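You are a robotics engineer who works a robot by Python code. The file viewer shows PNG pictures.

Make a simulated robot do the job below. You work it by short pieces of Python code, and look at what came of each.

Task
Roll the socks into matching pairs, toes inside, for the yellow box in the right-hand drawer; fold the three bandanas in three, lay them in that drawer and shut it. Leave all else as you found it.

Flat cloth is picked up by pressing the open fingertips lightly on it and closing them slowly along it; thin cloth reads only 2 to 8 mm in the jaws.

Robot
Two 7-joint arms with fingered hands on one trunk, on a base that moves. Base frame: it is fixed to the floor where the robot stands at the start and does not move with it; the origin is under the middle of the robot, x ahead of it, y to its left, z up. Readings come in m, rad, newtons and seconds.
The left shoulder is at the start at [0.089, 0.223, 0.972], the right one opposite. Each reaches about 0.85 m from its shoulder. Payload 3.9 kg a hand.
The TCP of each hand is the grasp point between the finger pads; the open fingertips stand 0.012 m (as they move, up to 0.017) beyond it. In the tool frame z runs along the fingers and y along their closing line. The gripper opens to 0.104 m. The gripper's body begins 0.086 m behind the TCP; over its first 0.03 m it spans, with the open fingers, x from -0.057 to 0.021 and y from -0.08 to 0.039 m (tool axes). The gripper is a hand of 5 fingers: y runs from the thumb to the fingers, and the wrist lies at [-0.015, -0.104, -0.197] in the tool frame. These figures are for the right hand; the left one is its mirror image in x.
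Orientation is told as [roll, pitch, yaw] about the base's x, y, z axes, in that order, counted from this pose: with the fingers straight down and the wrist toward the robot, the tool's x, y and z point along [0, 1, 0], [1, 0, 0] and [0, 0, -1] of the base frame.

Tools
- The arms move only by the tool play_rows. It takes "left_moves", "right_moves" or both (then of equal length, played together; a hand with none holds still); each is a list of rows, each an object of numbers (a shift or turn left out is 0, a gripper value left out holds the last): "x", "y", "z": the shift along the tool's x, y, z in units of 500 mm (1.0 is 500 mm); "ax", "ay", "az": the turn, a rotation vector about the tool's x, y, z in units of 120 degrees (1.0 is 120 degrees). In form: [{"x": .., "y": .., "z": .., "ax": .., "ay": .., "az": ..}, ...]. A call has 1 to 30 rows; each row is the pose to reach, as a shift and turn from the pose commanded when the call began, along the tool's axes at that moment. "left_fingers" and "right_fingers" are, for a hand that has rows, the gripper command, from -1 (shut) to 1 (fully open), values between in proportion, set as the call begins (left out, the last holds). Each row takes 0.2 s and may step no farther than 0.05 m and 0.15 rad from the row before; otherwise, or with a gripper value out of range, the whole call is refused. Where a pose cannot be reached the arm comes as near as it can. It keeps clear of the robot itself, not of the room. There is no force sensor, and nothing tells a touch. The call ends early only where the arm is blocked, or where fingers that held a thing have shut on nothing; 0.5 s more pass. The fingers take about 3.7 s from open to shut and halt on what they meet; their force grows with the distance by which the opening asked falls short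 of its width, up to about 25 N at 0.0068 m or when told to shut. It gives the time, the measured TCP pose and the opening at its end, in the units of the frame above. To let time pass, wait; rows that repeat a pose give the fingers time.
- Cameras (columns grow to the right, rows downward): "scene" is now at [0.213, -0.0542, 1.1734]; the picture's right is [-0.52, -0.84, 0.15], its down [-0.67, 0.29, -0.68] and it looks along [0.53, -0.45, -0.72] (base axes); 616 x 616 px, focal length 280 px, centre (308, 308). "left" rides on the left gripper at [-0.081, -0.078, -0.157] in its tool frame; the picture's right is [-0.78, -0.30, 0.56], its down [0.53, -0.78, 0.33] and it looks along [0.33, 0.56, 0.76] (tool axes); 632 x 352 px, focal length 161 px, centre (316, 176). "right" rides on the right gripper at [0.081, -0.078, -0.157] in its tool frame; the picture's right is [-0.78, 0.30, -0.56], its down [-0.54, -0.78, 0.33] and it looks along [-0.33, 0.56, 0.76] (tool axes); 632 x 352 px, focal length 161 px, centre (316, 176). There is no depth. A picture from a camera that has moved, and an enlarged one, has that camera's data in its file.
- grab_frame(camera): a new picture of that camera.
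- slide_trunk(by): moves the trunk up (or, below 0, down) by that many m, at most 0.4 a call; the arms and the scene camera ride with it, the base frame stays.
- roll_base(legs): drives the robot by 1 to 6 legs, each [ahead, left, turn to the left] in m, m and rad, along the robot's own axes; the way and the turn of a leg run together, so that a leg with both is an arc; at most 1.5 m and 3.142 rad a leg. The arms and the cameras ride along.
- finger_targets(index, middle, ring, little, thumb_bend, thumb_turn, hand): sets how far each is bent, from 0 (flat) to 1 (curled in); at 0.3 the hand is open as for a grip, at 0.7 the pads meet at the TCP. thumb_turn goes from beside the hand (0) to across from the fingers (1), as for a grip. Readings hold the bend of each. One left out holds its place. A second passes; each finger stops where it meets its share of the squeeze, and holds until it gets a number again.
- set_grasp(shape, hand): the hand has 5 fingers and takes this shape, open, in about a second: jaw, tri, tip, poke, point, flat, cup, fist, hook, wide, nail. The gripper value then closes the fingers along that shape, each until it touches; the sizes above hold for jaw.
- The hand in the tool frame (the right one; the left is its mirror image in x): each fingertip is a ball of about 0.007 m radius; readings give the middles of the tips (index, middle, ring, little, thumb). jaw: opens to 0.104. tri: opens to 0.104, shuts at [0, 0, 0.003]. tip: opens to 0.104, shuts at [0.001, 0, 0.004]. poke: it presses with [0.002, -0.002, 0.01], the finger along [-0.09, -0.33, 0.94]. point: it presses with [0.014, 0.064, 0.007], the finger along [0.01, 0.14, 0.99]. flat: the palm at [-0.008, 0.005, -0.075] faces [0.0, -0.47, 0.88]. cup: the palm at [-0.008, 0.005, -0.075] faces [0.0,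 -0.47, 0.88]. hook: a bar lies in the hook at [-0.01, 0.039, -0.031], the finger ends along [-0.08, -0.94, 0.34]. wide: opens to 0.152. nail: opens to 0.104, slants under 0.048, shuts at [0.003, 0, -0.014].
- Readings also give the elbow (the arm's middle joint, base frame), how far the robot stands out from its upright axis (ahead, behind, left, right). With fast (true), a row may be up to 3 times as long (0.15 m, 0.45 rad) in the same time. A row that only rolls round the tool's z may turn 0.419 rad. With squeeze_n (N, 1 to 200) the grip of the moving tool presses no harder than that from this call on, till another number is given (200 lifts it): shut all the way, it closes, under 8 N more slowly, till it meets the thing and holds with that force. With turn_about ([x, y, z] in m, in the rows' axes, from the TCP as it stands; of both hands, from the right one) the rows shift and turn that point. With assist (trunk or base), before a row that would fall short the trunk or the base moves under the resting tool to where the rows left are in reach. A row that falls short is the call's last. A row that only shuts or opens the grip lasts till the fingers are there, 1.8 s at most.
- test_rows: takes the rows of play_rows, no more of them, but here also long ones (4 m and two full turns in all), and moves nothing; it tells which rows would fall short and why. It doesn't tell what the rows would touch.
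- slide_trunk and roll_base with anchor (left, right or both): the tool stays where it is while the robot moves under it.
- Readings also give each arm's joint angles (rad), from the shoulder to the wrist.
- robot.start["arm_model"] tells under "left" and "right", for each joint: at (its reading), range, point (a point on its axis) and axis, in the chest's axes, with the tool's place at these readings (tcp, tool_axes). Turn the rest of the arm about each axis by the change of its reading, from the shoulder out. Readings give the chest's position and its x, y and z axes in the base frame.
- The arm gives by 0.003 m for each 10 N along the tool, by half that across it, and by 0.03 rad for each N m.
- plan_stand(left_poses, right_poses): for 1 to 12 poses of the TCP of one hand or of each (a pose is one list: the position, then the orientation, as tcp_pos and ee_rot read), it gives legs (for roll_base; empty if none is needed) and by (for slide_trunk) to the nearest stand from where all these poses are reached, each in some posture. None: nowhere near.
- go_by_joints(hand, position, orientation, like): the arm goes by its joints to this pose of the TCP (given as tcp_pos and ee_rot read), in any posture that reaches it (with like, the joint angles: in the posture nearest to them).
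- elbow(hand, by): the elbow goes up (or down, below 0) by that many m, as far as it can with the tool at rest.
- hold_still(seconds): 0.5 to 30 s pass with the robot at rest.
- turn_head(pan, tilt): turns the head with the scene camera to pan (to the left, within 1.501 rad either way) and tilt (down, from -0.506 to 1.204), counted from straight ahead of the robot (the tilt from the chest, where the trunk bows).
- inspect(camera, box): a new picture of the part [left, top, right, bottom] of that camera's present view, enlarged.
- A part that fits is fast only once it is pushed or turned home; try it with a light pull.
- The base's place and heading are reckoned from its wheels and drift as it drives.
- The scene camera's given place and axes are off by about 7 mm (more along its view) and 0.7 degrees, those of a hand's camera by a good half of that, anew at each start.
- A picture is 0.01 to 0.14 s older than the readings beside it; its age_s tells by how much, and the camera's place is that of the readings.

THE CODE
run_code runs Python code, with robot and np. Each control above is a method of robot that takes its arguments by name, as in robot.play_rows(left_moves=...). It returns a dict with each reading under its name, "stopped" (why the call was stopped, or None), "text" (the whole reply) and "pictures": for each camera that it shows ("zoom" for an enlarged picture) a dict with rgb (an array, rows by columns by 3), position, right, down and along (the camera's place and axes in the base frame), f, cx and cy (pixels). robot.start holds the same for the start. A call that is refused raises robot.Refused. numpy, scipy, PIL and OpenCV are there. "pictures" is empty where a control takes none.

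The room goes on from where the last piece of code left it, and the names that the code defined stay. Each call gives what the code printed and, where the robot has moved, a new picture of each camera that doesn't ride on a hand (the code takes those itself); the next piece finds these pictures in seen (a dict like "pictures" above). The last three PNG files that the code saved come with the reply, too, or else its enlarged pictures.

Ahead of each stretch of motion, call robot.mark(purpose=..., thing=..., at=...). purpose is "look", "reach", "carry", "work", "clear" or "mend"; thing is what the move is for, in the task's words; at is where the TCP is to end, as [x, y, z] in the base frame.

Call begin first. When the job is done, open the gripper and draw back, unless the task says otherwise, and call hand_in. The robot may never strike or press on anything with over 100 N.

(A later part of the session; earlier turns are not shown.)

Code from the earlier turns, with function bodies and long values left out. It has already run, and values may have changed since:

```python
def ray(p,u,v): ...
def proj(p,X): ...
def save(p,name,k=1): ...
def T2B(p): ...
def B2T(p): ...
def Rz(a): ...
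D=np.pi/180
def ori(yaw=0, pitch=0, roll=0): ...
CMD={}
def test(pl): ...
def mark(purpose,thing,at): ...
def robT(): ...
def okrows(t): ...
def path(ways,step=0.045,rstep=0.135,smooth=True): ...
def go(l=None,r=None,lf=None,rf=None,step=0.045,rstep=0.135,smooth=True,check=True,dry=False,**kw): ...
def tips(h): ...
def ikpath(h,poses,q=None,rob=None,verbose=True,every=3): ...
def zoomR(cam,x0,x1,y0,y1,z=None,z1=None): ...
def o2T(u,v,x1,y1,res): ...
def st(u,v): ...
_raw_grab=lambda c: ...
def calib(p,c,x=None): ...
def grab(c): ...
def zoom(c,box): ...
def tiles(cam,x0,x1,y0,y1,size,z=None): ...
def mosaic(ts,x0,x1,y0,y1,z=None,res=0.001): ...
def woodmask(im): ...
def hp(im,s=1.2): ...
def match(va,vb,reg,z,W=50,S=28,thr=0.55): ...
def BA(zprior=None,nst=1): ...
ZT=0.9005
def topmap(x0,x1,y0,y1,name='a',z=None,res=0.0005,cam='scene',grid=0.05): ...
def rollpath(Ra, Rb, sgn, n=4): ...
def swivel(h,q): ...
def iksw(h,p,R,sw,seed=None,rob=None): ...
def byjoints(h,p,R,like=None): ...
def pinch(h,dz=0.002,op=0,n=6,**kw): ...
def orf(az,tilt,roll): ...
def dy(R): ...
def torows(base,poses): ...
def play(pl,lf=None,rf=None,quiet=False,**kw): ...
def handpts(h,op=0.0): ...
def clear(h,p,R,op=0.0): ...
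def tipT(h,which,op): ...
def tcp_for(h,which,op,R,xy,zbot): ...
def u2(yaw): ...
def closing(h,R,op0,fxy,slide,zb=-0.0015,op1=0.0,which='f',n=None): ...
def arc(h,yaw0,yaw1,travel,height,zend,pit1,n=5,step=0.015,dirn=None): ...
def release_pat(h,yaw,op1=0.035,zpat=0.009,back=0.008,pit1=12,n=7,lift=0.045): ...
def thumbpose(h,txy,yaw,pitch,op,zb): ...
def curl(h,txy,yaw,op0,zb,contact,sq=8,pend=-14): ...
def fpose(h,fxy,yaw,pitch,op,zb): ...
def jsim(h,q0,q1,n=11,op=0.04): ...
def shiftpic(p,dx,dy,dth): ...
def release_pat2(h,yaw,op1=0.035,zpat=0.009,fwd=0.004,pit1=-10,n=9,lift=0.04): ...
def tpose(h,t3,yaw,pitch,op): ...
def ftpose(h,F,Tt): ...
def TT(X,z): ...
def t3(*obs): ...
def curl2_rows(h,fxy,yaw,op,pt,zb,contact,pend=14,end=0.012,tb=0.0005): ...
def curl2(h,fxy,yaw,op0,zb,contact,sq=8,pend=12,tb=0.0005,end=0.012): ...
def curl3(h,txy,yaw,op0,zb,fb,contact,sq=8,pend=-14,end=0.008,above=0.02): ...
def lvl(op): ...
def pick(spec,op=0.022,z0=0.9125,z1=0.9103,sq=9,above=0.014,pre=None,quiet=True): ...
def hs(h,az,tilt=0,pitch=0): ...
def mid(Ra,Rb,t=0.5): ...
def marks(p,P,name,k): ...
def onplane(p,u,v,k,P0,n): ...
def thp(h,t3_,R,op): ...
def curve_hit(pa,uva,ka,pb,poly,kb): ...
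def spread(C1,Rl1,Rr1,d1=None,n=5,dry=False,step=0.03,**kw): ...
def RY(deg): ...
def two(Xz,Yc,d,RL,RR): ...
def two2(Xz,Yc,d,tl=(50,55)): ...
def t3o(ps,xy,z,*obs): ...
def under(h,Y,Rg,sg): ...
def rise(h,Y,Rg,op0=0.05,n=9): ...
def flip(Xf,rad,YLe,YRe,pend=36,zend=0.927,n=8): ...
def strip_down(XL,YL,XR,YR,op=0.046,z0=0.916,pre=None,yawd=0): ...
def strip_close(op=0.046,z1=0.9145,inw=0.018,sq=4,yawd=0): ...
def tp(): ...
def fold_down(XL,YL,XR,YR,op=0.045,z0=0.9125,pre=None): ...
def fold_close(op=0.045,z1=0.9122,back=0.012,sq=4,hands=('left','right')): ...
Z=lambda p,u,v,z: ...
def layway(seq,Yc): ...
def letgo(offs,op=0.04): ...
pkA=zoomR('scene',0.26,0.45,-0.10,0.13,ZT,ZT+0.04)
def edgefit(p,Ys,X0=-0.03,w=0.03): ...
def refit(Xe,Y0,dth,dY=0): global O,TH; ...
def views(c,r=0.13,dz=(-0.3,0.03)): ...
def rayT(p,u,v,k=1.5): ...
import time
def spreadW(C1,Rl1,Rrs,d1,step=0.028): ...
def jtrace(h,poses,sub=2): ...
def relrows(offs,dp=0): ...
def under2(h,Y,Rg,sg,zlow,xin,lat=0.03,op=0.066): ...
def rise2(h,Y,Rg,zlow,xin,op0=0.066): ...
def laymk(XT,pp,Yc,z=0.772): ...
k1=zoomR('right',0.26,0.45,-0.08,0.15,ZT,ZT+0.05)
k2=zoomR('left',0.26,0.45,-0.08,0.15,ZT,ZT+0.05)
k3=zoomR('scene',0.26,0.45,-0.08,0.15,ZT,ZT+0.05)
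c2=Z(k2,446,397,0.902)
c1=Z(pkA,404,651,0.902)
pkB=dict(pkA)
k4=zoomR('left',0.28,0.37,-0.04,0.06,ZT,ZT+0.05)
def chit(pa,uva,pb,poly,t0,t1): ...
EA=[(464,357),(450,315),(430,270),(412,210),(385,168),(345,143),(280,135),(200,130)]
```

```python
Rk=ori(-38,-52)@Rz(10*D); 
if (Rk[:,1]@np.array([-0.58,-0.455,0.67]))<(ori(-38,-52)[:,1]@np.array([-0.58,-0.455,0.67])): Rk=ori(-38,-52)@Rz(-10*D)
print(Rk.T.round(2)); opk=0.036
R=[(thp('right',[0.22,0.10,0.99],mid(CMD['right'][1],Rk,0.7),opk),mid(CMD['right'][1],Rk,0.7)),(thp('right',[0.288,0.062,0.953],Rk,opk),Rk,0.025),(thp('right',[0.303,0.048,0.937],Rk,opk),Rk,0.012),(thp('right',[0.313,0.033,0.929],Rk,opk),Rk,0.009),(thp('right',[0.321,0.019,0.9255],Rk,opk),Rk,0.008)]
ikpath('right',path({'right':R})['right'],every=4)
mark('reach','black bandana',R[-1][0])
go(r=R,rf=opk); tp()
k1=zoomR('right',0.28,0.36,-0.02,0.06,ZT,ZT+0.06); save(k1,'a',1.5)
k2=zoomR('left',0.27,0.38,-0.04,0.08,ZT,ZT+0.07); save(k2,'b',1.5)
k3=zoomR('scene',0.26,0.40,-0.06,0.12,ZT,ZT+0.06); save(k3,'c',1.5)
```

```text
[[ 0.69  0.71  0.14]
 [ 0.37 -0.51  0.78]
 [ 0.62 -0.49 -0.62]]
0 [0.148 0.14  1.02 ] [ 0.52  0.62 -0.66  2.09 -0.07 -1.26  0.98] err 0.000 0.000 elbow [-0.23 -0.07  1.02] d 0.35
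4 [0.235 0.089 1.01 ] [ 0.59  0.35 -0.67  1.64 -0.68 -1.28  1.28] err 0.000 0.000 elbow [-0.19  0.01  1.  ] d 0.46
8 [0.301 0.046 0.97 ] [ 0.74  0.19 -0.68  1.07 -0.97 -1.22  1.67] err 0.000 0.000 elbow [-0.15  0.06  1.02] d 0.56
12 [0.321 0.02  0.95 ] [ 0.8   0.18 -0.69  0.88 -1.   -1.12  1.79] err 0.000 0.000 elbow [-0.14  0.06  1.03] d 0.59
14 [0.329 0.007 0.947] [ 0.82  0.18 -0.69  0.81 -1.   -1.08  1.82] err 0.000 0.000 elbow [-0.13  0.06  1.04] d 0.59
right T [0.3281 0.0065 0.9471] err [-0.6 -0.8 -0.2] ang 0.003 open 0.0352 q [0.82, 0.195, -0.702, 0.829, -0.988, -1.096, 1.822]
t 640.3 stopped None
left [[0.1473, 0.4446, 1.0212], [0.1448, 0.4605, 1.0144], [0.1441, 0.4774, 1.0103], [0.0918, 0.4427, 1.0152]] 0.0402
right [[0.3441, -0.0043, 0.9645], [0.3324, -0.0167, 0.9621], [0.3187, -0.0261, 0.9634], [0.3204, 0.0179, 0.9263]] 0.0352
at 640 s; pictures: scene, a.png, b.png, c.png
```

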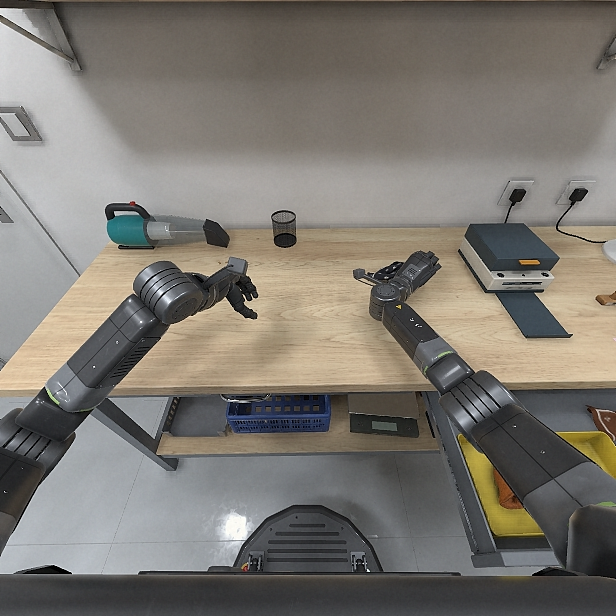

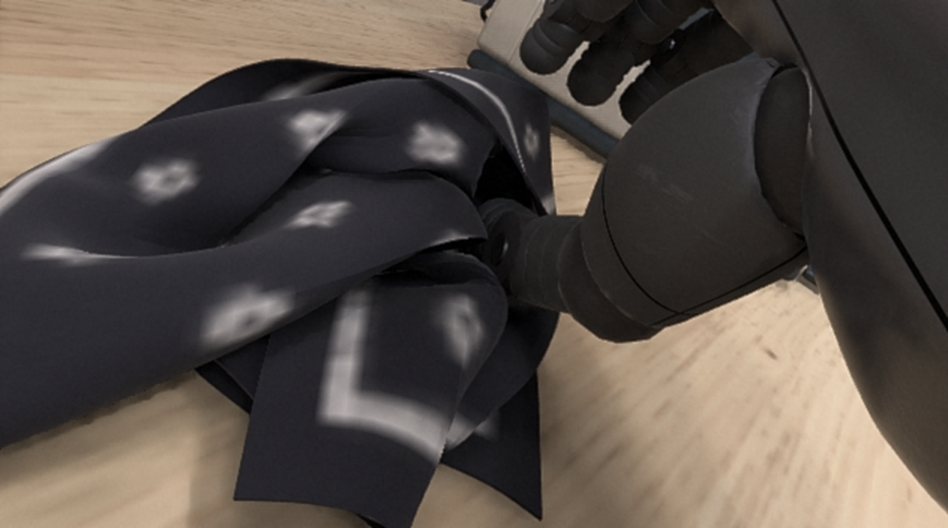

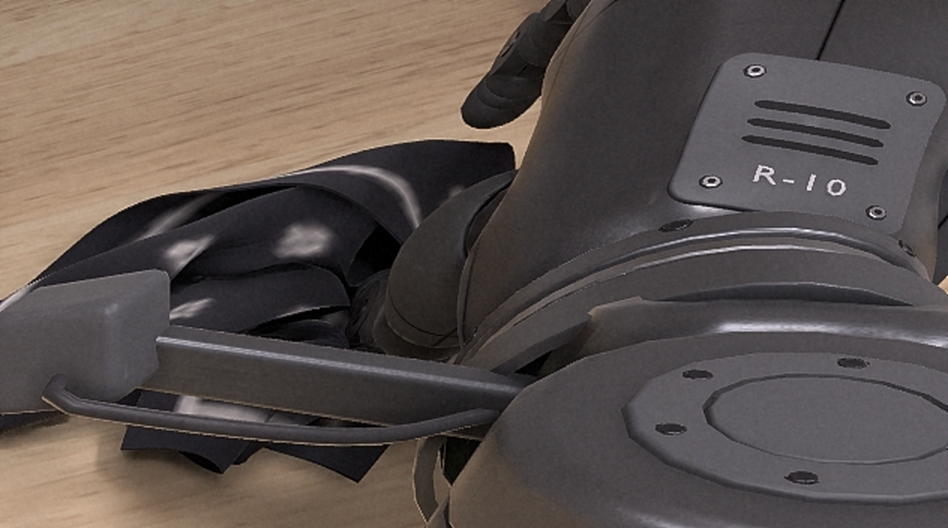

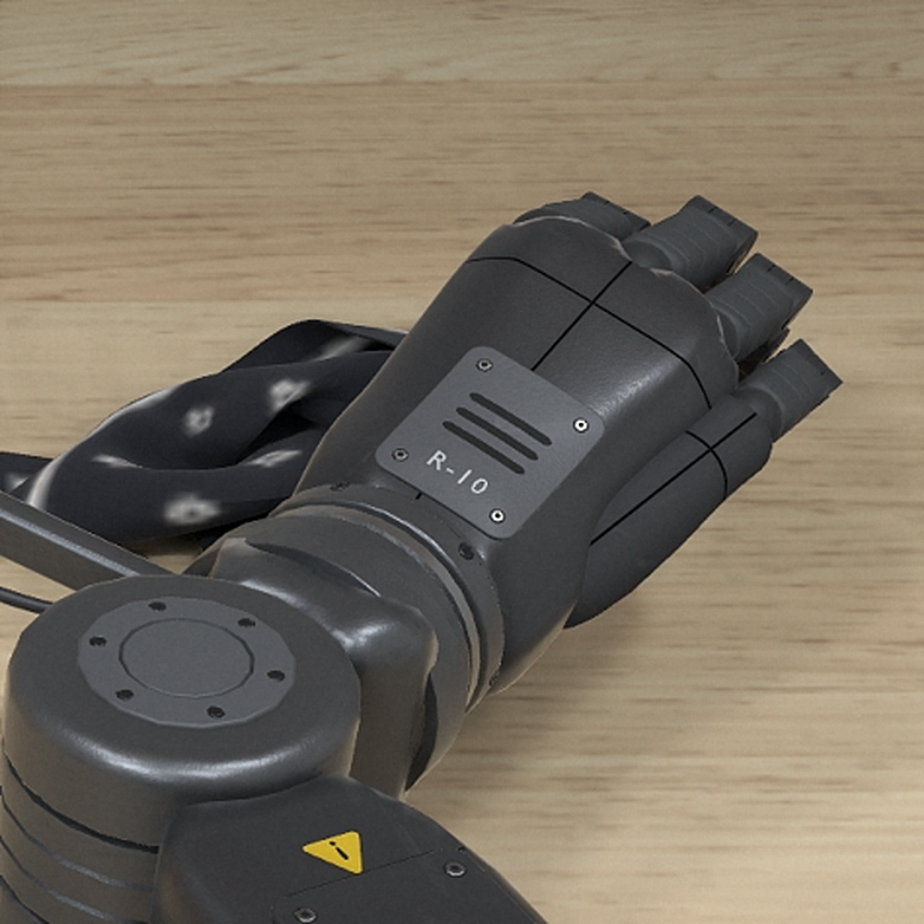

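```python
print('dot',t3((k1,531,140,1.5),(k2,458,192,1.5)))
k5=zoom('right',(np.array([[-28,-28],[28,22]])+proj(grab('right'),T2B(np.array([[0.322,0.01,0.938]])))[0]).ravel()); save(k5,'a',1.5)
P_=[thp('right',[0,0,0],Rk,0)*0+B2T(np.array(tips('right')))[4]+Rk[:,1]*s for s in(0,0.01,0.02,0.03)]
print((proj(k5,T2B(np.array(P_)))*1.5).round(), (proj(k5,T2B(np.array([[0.2958,0.0218,0.9228],[0.3079,0.0156,0.9302],[0.3231,0.0038,0.9428],[0.3129,0.0321,0.9445]])))*1.5).round())
EA1=[(548,215),(530,185),(510,150),(480,110),(440,80)]
for uv in((400,240),(385,215),(360,195),(330,185)): print(chit(k2,uv,k1,EA1,0.45,0.62))
```

```text
dot (array([0.3321, 0.0026, 0.9464]), array([0.0028, 0.0028]))
[[404. 408.]
 [435. 320.]
 [465. 238.]
 [493. 160.]] [[555. 593.]
 [523. 444.]
 [518. 252.]
 [474. 307.]]
(array([0.3215, 0.028 , 0.9469]), np.float64(0.2))
(array([0.3314, 0.0254, 0.9488]), np.float64(0.4))
(array([0.3414, 0.0251, 0.9501]), np.float64(0.3))
(array([0.3464, 0.0309, 0.9523]), np.float64(3.9))
at 640 s; pictures: a.png
```

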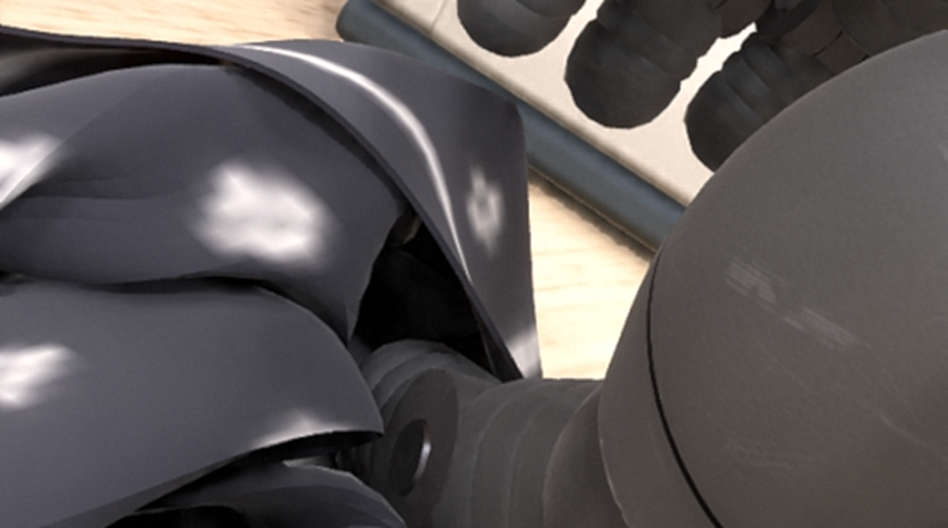

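```python
p0=CMD['right'][0]; e=-0.010*Rk[:,1]+np.array([-0.002,-0.002,-0.001])
play({'right':[(p0+e*min(1,(i+1)/6),Rk) for i in range(8)]},rf=0,squeeze_n=4); tp()
k5=zoom('right',(np.array([[-40,-30],[40,25]])+proj(grab('right'),T2B(CMD['right'][0][None]))[0]).ravel()); save(k5,'a',1.5)
k2=zoomR('left',0.27,0.38,-0.04,0.08,ZT,ZT+0.07); save(k2,'b',1.5)
```

```text
right T [0.3224 0.0094 0.9387] err [-0.5 -1.   0.2] ang 0.003 open 0.0 q [0.801, 0.195, -0.705, 0.838, -0.998, -1.105, 1.834]
t 642.4 stopped None
left [[0.1473, 0.4446, 1.0213], [0.1448, 0.4605, 1.0145], [0.1441, 0.4774, 1.0104], [0.0918, 0.4427, 1.0153]] 0.0402
right [[0.3316, 0.0097, 0.9404], [0.3177, -0.0007, 0.9354], [0.3053, -0.0099, 0.9349], [0.3212, 0.0119, 0.9302]] 0.0
at 642 s; pictures: scene, a.png, b.png
```

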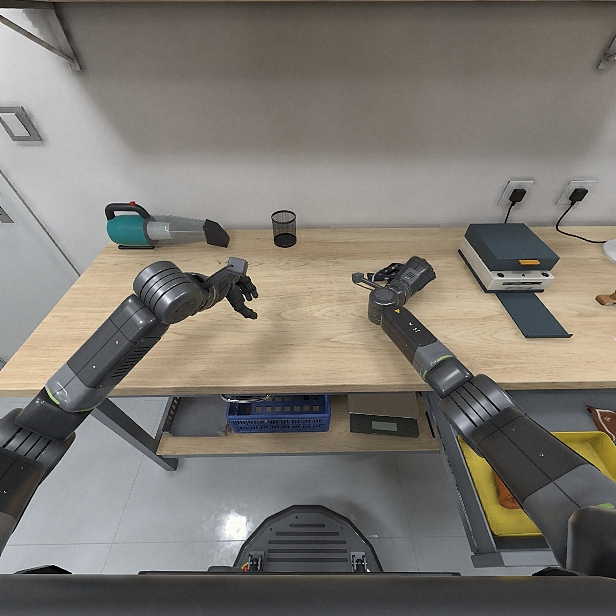

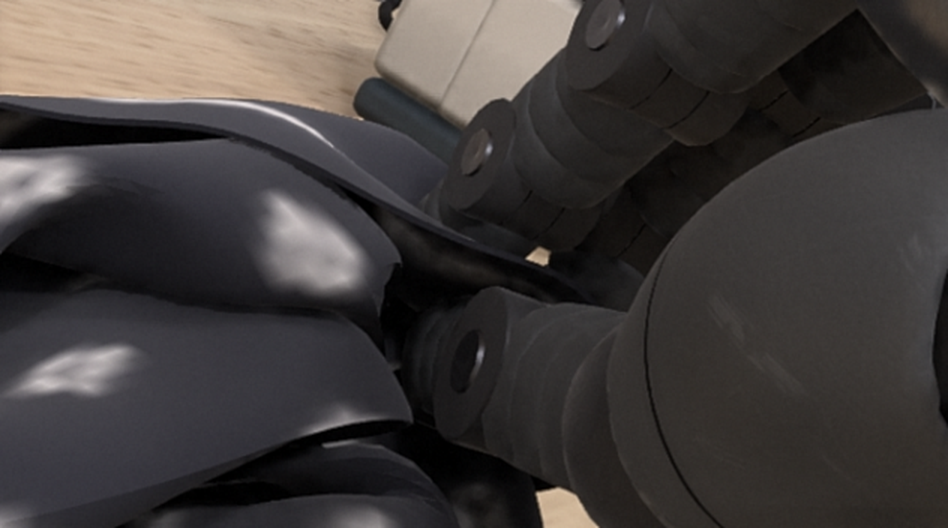

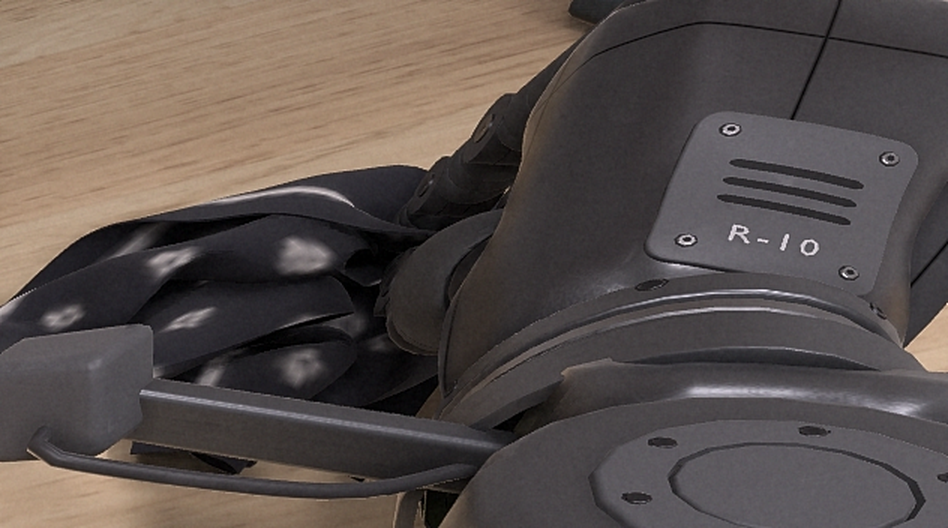

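```python
Rh=hs('right',92,58); Rl=hs('left',-78,15)
R=[([0.318,0.018,0.99],mid(Rk,Rh,0.1),0.02),([0.28,0.08,1.12],mid(Rk,Rh,0.45),0.03),([0.19,0.20,1.25],mid(Rk,Rh,0.85),0.03),([0.135,0.28,1.285],Rh,0.018)]
R0=CMD['left'][1]
L=[([0.12,0.455,1.025],mid(R0,Rl,0.1)),([0.12,0.46,1.04],mid(R0,Rl,0.45)),([0.125,0.47,1.07],mid(R0,Rl,0.85)),([0.125,0.47,1.08],Rl)]
pl=path({'left':L,'right':R})
for h in pl: Q,err,el=jtrace(h,pl[h]); print(h,err,np.abs(np.diff(Q,axis=0)).max().round(2),Q[-1].round(2),el[:,2].min().round(2))
mark('carry','black bandana',R[-1][0])
go(l=L,r=R,lf=0.026)
time.sleep(2.5)
vs=zoomR('scene',0.06,0.2,0.20,0.42,0.93,1.3); save(vs,'a',1.5)
vl=zoomR('left',0.06,0.2,0.24,0.38,0.97,1.2); save(vl,'b',1.5)
vr=zoomR('right',0.06,0.2,0.22,0.38,0.97,1.25); save(vr,'c',1.5)
```

```text
left 2.2749182504961444e-08 0.05 [ 0.3   0.65 -0.23  1.97  1.12 -0.69  1.1 ] 1.0
right 1.12125790937405e-07 0.17 [ 1.44  0.42 -0.67  1.64  1.14 -1.63  1.1 ] 1.03
left T [0.1239 0.4689 1.0803] err [-1.1 -1.1  0.3] ang 0.005 open 0.0276 q [0.297, 0.646, -0.222, 1.972, 1.122, -0.698, 1.086]
right T [0.1344 0.2794 1.2849] err [-0.6 -0.6 -0.1] ang 0.004 open 0.0 q [1.363, 0.309, -0.508, 1.644, 1.004, -1.77, 1.037]
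t 647.9 stopped None
at 653 s; pictures: scene, a.png, b.png, c.png
```

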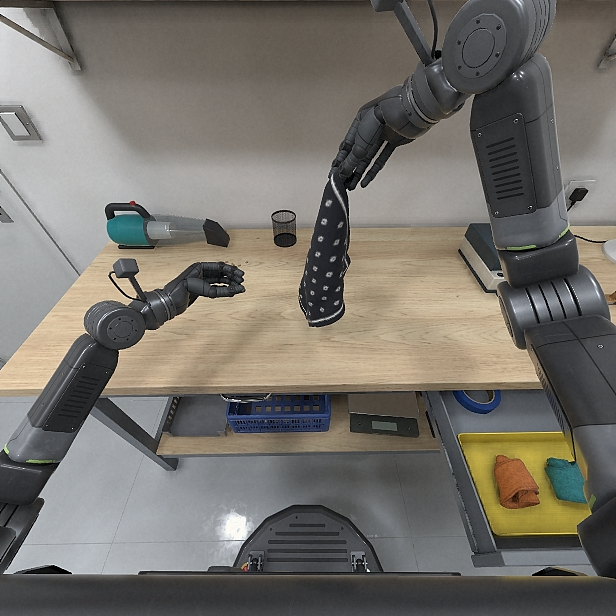

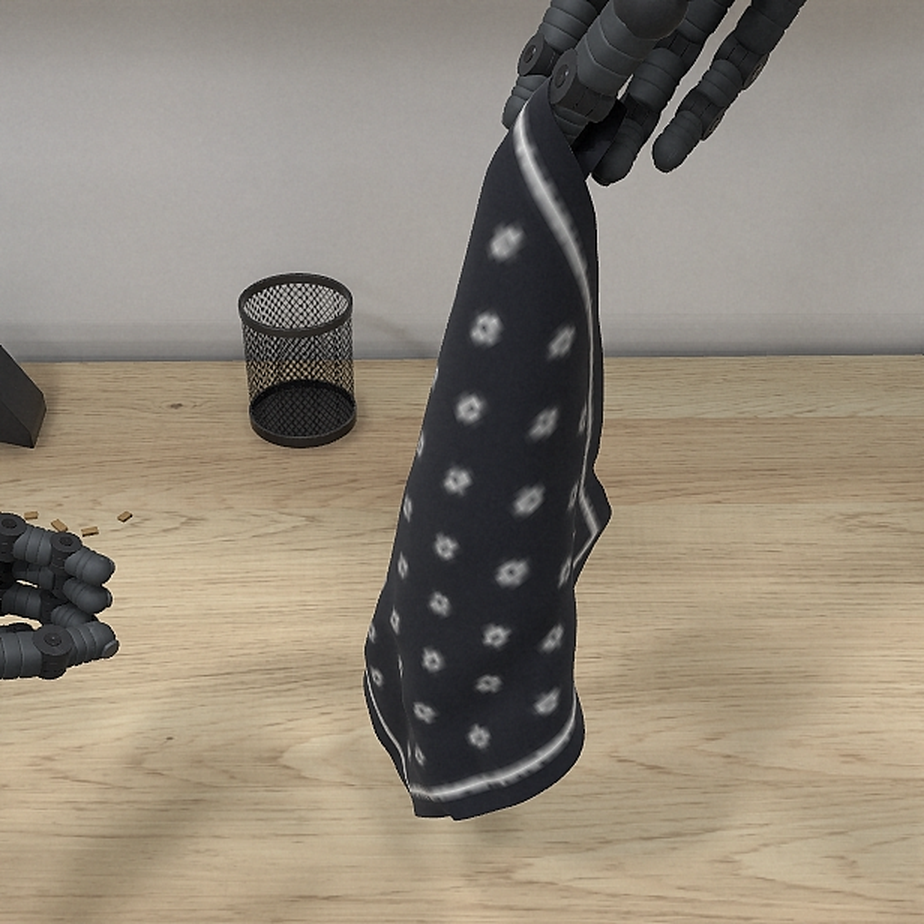

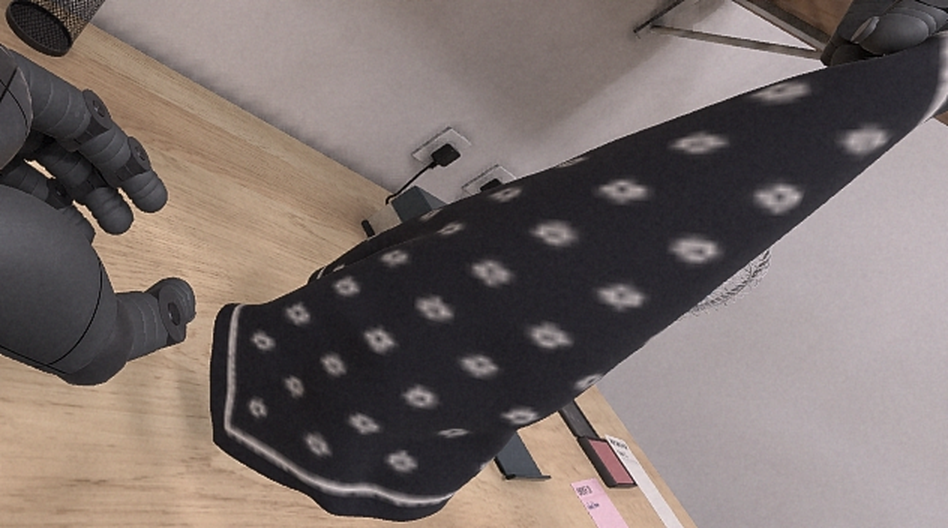

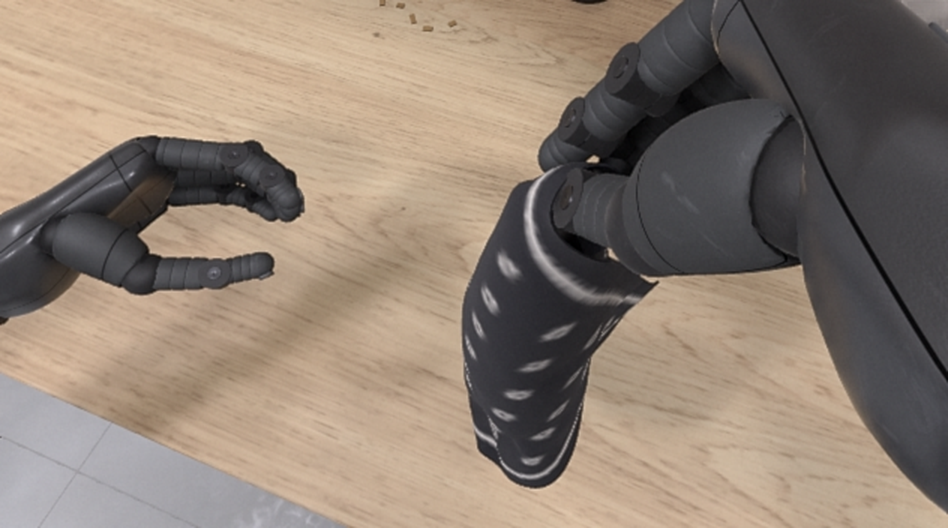

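```python
z1=zoomR('scene',0.09,0.15,0.20,0.29,1.03,1.14); save(z1,'a',1.5)
z2=zoomR('scene',0.11,0.16,0.24,0.31,1.22,1.31); save(z2,'b',1.5)
for azr,pr in((8,[0.16,0.28,1.285]),(15,[0.17,0.30,1.285])):
    R=[(pr,hs('right',azr,58))]; L=[([0.03,0.33,1.08],hs('left',-8,0))]
    pl=path({'left':L,'right':R},rstep=0.1)
    for h in pl: Q,err,el=jtrace(h,pl[h]); print(h,round(err,4),np.abs(np.diff(Q,axis=0)).max().round(2),Q[-1].round(2),el[-1].round(2))
    go(l=L,r=R,rstep=0.1,dry=True)
```

```text
left 0.0 0.26 [ 0.07 -0.22 -0.95  1.88 -1.59 -1.46  2.61] [-0.34  0.47  0.93]
right 0.0 0.13 [ 2.28  0.08 -1.93  1.35  1.54 -1.76  2.66] [-0.12  0.11  1.45]
15 rows: ['every row is in reach']
left 0.0 0.29 [ 0.06 -0.23 -0.94  1.88 -1.6  -1.45  2.61] [-0.34  0.47  0.93]
right 0.0 0.13 [ 2.21  0.09 -1.83  1.34  1.42 -1.76  2.57] [-0.11  0.1   1.44]
14 rows: ['every row is in reach']
at 653 s; pictures: scene, a.png, b.png
```

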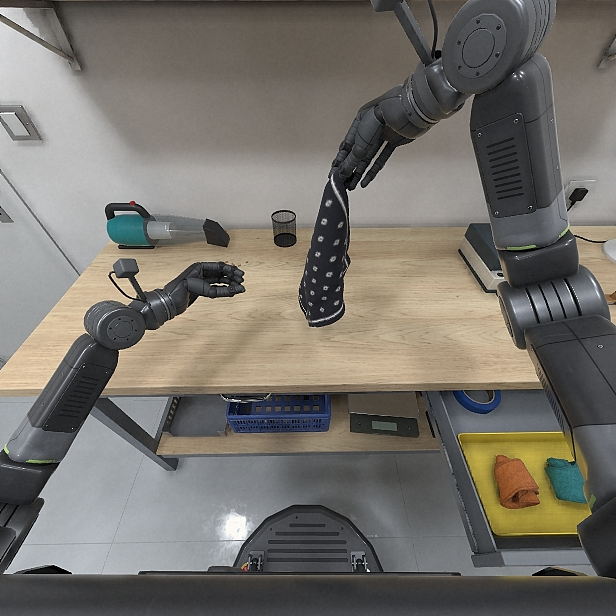

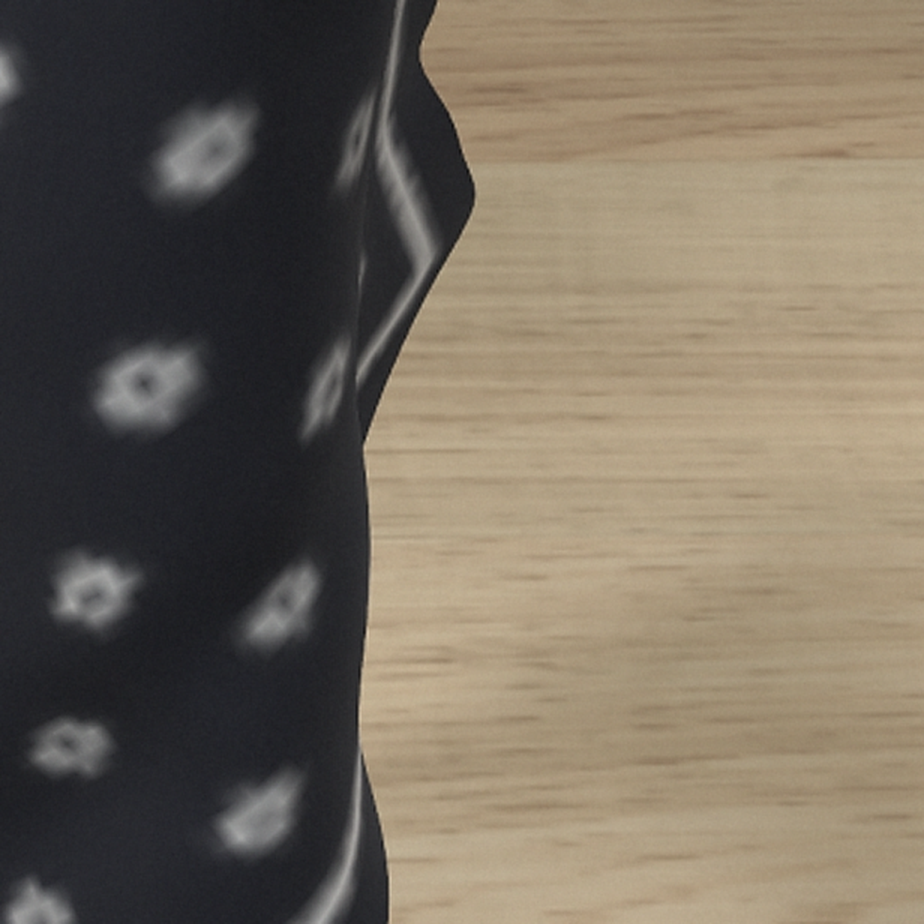

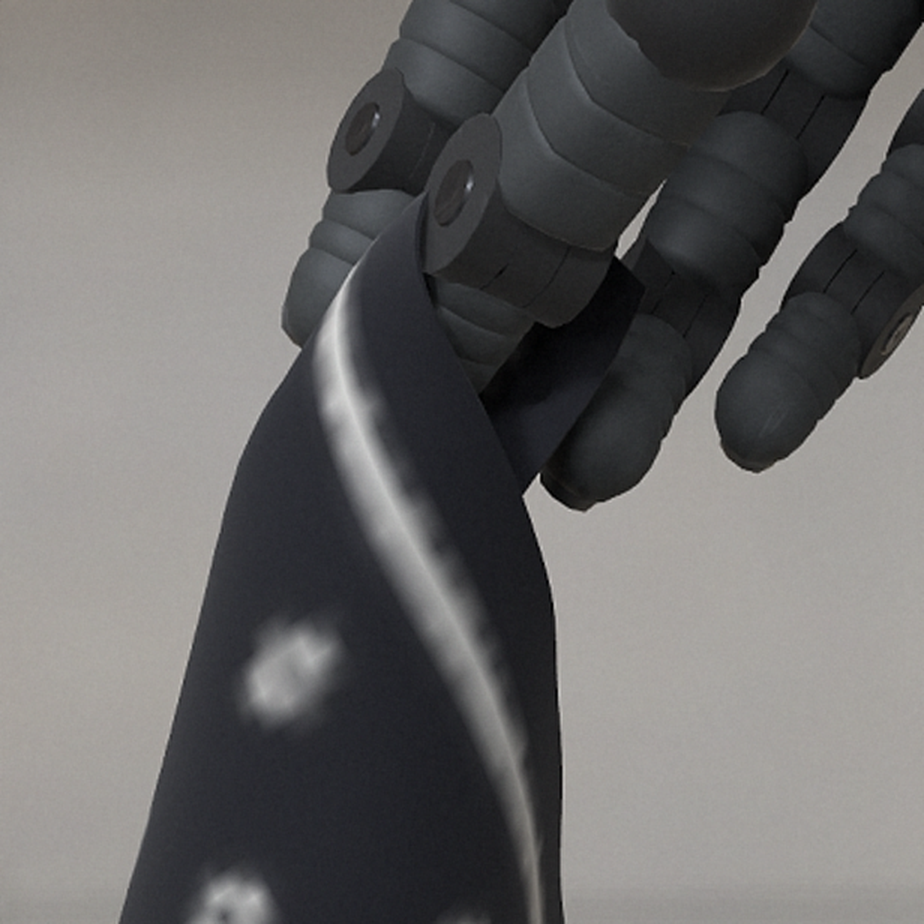

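```python
for pr in([0.16,0.30,1.27],[0.13,0.36,1.27],[0.20,0.24,1.27]):
  for azr,tl in((0,58),(-15,58),(10,80),(25,90),(0,75),(45,105),(70,120)):
    pl=path({'right':[(pr,hs('right',azr,tl))]},rstep=0.1)
    Q,err,el=jtrace('right',pl['right'],sub=1); ok=okrows(test(pl)); print(pr,azr,tl,ok,round(err,3),Q[-1].round(2),el[-1].round(2))
for pl_ in([0.10,0.30,1.07],[0.08,0.36,1.07],[0.15,0.25,1.07]):
  for az,tl in((0,0),(15,0),(30,0),(15,-15),(15,20)):
    pl=path({'left':[(pl_,hs('left',az,tl))]},rstep=0.1)
    Q,err,el=jtrace('left',pl['left'],sub=1); ok=okrows(test(pl)); print(pl_,az,tl,ok,round(err,3),Q[-1].round(2),el[-1].round(2))
```

```text
[0.16, 0.3, 1.27] 0 58 True 0.0 [ 2.25 -0.05 -1.97  1.21  1.6  -1.83  2.76] [-0.12  0.15  1.44]
[0.16, 0.3, 1.27] -15 58 True 0.0 [ 2.28 -0.24 -2.19  0.94  1.85 -1.88  2.81] [-0.13  0.21  1.44]
[0.16, 0.3, 1.27] 10 80 True 0.0 [ 2.23 -0.15 -2.07  0.87  1.8  -1.87  2.19] [-0.12  0.18  1.43]
[0.16, 0.3, 1.27] 25 90 True 0.0 [ 2.2  -0.14 -2.02  0.81  1.75 -1.88  1.84] [-0.11  0.18  1.43]
[0.16, 0.3, 1.27] 0 75 True 0.0 [ 2.25 -0.19 -2.14  0.84  1.87 -1.89  2.37] [-0.12  0.19  1.43]
[0.16, 0.3, 1.27] 45 105 True 0.0 [ 2.16 -0.21 -2.01  0.69  1.67 -1.88  1.34] [-0.11  0.2   1.41]
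[0.16, 0.3, 1.27] 70 120 True 0.0 [ 2.14 -0.17 -1.91  0.83  1.47 -1.83  0.95] [-0.1   0.19  1.41]
[0.13, 0.36, 1.27] 0 58 True 0.0 [ 2.31 -0.22 -2.    1.12  1.73 -1.84  2.81] [-0.13  0.2   1.45]
[0.13, 0.36, 1.27] -15 58 True 0.007 [ 2.27 -0.37 -2.15  0.83  1.89 -1.96  2.85] [-0.14  0.25  1.43]
[0.13, 0.36, 1.27] 10 80 True 0.0 [ 2.27 -0.29 -2.09  0.79  1.91 -1.91  2.24] [-0.13  0.22  1.43]
[0.13, 0.36, 1.27] 25 90 True 0.0 [ 2.24 -0.29 -2.05  0.74  1.86 -1.91  1.9 ] [-0.13  0.22  1.43]
[0.13, 0.36, 1.27] 0 75 True 0.0 [ 2.27 -0.34 -2.15  0.75  1.97 -1.94  2.41] [-0.13  0.24  1.43]
[0.13, 0.36, 1.27] 45 105 True 0.0 [ 2.18 -0.36 -2.04  0.59  1.76 -1.93  1.38] [-0.12  0.24  1.41]
[0.13, 0.36, 1.27] 70 120 True 0.0 [ 2.17 -0.33 -1.94  0.73  1.57 -1.87  0.98] [-0.12  0.24  1.41]
[0.2, 0.24, 1.27] 0 58 True 0.0 [ 2.16  0.09 -1.9   1.18  1.41 -1.83  2.63] [-0.1   0.1   1.42]
[0.2, 0.24, 1.27] -15 58 True 0.0 [ 2.2  -0.1  -2.14  0.91  1.66 -1.87  2.72] [-0.11  0.16  1.42]
[0.2, 0.24, 1.27] 10 80 True 0.0 [ 2.15 -0.05 -2.01  0.8   1.64 -1.86  2.06] [-0.1   0.14  1.42]
[0.2, 0.24, 1.27] 25 90 True 0.0 [ 2.12 -0.05 -1.95  0.72  1.57 -1.86  1.69] [-0.09  0.15  1.41]
[0.2, 0.24, 1.27] 0 75 True 0.0 [ 2.17 -0.09 -2.09  0.77  1.7  -1.88  2.24] [-0.1   0.16  1.42]
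[0.2, 0.24, 1.27] 45 105 True 0.0 [ 2.07 -0.13 -1.92  0.58  1.47 -1.86  1.18] [-0.09  0.17  1.39]
[0.2, 0.24, 1.27] 70 120 True 0.0 [ 2.06 -0.07 -1.83  0.78  1.29 -1.8   0.82] [-0.09  0.15  1.39]
[0.1, 0.3, 1.07] 0 0 True 0.0 [ 0.38 -0.32 -0.93  1.47 -1.48 -1.66  2.77] [-0.25  0.44  0.96]
[0.1, 0.3, 1.07] 15 0 False 0.028 [ 0.58 -0.37 -0.99  1.17 -1.4  -1.98  2.88] [-0.2   0.42  1.  ]
[0.1, 0.3, 1.07] 30 0 False 0.163 [ 0.66 -0.37 -0.77  0.85 -1.53 -1.98  2.97] [-0.18  0.43  1.02]
[0.1, 0.3, 1.07] 15 -15 False 0.065 [ 0.59 -0.37 -1.03  1.02 -1.52 -1.98  2.97] [-0.2   0.42  1.  ]
[0.1, 0.3, 1.07] 15 20 False 0.079 [ 0.59 -0.37 -0.86  1.28 -1.28 -1.98  2.57] [-0.2   0.43  1.  ]
[0.08, 0.36, 1.07] 0 0 True 0.0 [ 0.17 -0.26 -0.8   1.73 -1.59 -1.47  2.68] [-0.31  0.46  0.94]
[0.08, 0.36, 1.07] 15 0 False 0.0 [ 0.35 -0.33 -0.85  1.48 -1.62 -1.82  2.75] [-0.26  0.44  0.96]
[0.08, 0.36, 1.07] 30 0 False 0.061 [ 0.48 -0.37 -0.76  1.19 -1.68 -1.98  2.84] [-0.22  0.43  0.98]
[0.08, 0.36, 1.07] 15 -15 True 0.013 [ 0.41 -0.25 -0.94  1.34 -1.67 -1.87  2.97] [-0.24  0.46  0.96]
[0.08, 0.36, 1.07] 15 20 False 0.003 [ 0.44 -0.37 -0.82  1.57 -1.4  -1.98  2.42] [-0.23  0.43  0.98]
[0.15, 0.25, 1.07] 0 0 False 0.009 [ 0.71 -0.37 -1.1   1.09 -1.14 -1.82  2.97] [-0.17  0.42  1.02]
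[0.15, 0.25, 1.07] 15 0 False 0.185 [ 0.84 -0.37 -1.03  0.73 -1.11 -1.98  2.97] [-0.14  0.42  1.05]
[0.15, 0.25, 1.07] 30 0 False 0.29 [ 0.92 -0.37 -0.75  0.52 -1.25 -1.98  2.97] [-0.13  0.43  1.07]
[0.15, 0.25, 1.07] 15 -15 False 0.275 [ 0.81 -0.37 -1.02  0.59 -1.31 -1.98  2.97] [-0.15  0.42  1.04]
[0.15, 0.25, 1.07] 15 20 False 0.128 [ 0.93 -0.37 -1.01  0.85 -0.81 -1.98  2.87] [-0.13  0.42  1.07]
at 653 s; pictures: scene
```

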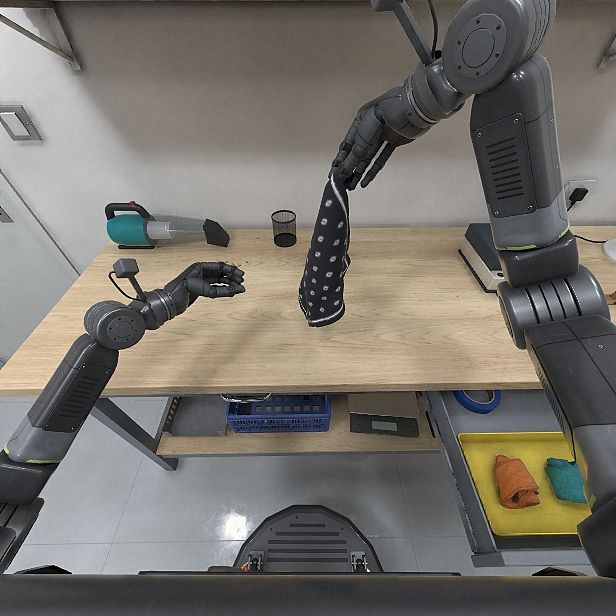

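```python
R=[([0.15,0.335,1.278],hs('right',20,90))]; L=[([0.015,0.39,1.075],hs('left',-25,0))]
mark('work','black bandana',R[-1][0])
go(l=L,r=R,rstep=0.085)
time.sleep(2.5)
vs=zoomR('scene',0.08,0.2,0.24,0.44,0.93,1.3); save(vs,'a',1.5)
vl=zoomR('left',0.08,0.2,0.26,0.42,0.97,1.2); save(vl,'b',1.5)
vr=zoomR('right',0.06,0.24,0.25,0.43,0.97,1.25); save(vr,'c',1.5)
```

```text
left T [0.0135 0.389  1.0752] err [-1.5 -1.   0.2] ang 0.002 open 0.0276 q [0.075, 0.225, -0.97, 2.262, -1.223, -1.349, 2.59]
right T [0.1493 0.3343 1.2775] err [-0.7 -0.7 -0.5] ang 0.007 open 0.0 q [2.142, -0.283, -1.918, 0.595, 1.649, -2.007, 1.852]
t 658.8 stopped None
at 660 s; pictures: scene, a.png, b.png, c.png
```

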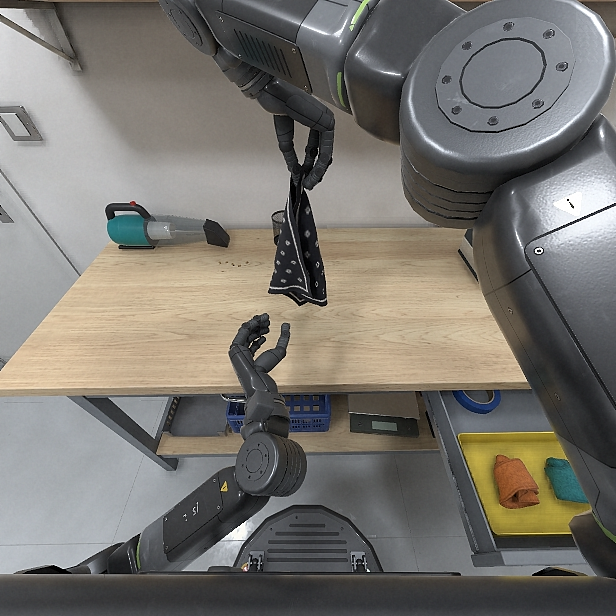

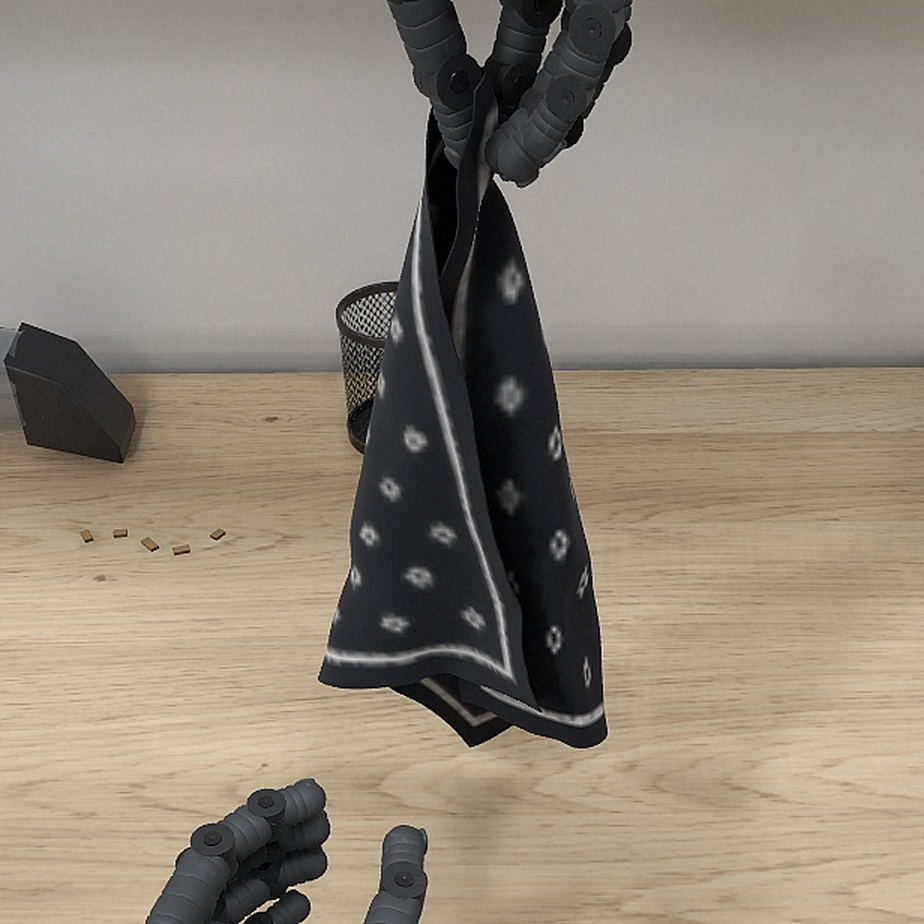

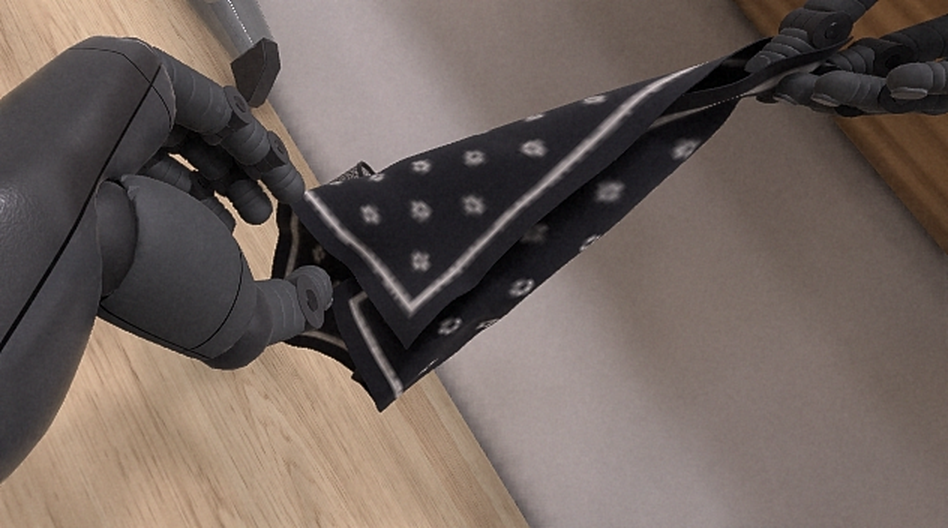

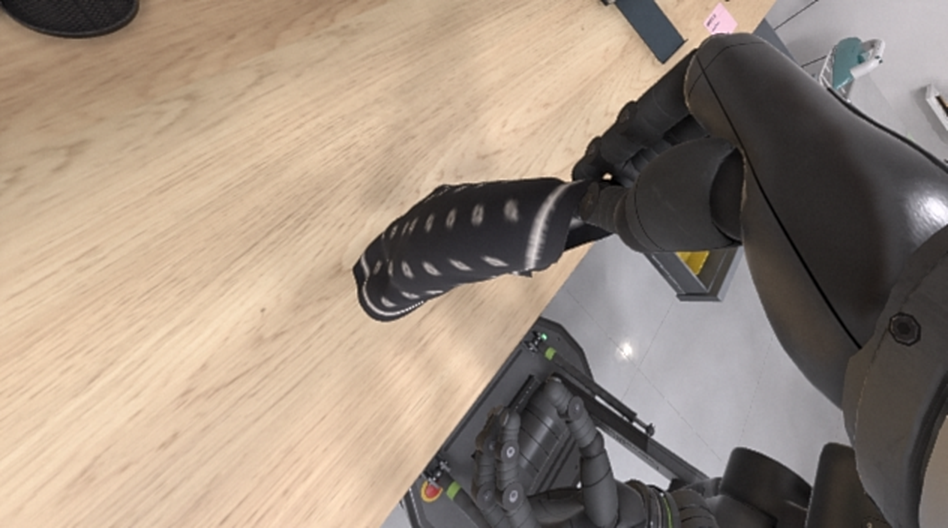

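```python
A,e=t3((vs,545,712,1.5),(vl,408,348,1.5)); print(A,e)
z1=zoomR('scene',A[0]-0.02,A[0]+0.04,A[1]-0.04,A[1]+0.05,A[2]-0.02,A[2]+0.06); save(z1,'a',1.5)
z2=zoomR('left',A[0]-0.02,A[0]+0.04,A[1]-0.04,A[1]+0.05,A[2]-0.04,A[2]+0.06); save(z2,'b',1.5)
for nm,a,b in[('white',(510,675),(412,312)),('dot1',(473,617),(420,261)),('dot2',(442,533),(473,204)),('dot3',(418,577),(420,210)),('dot4',(394,623),(371,214)),('lobe d1',(554,638),(449,325)),('lobe d2',(559,545),(521,287)),('lobe d3',(510,397),(608,190)),('lobe hem',(595,747),(381,411))]: print(nm,t3((vs,*a,1.5),(vl,*b,1.5)))
```

```text
[0.0842 0.3143 1.0695] [0.0017 0.0017]
white (array([0.097 , 0.327 , 1.0776]), array([0., 0.]))
dot1 (array([0.1205, 0.3429, 1.0893]), array([0.0008, 0.0008]))
dot2 (array([0.1262, 0.3547, 1.1286]), array([0.001, 0.001]))
dot3 (array([0.1308, 0.3657, 1.1025]), array([0.0008, 0.0008]))
dot4 (array([0.131 , 0.3774, 1.0773]), array([0.001, 0.001]))
lobe d1 (array([0.1103, 0.3095, 1.0864]), array([0.001, 0.001]))
lobe d2 (array([0.1215, 0.308 , 1.1259]), array([0.0011, 0.0011]))
lobe d3 (array([0.1337, 0.3278, 1.1857]), array([0.0015, 0.0015]))
lobe hem (array([0.0956, 0.2905, 1.036 ]), array([0.0005, 0.0005]))
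at 660 s; pictures: a.png, b.png
```

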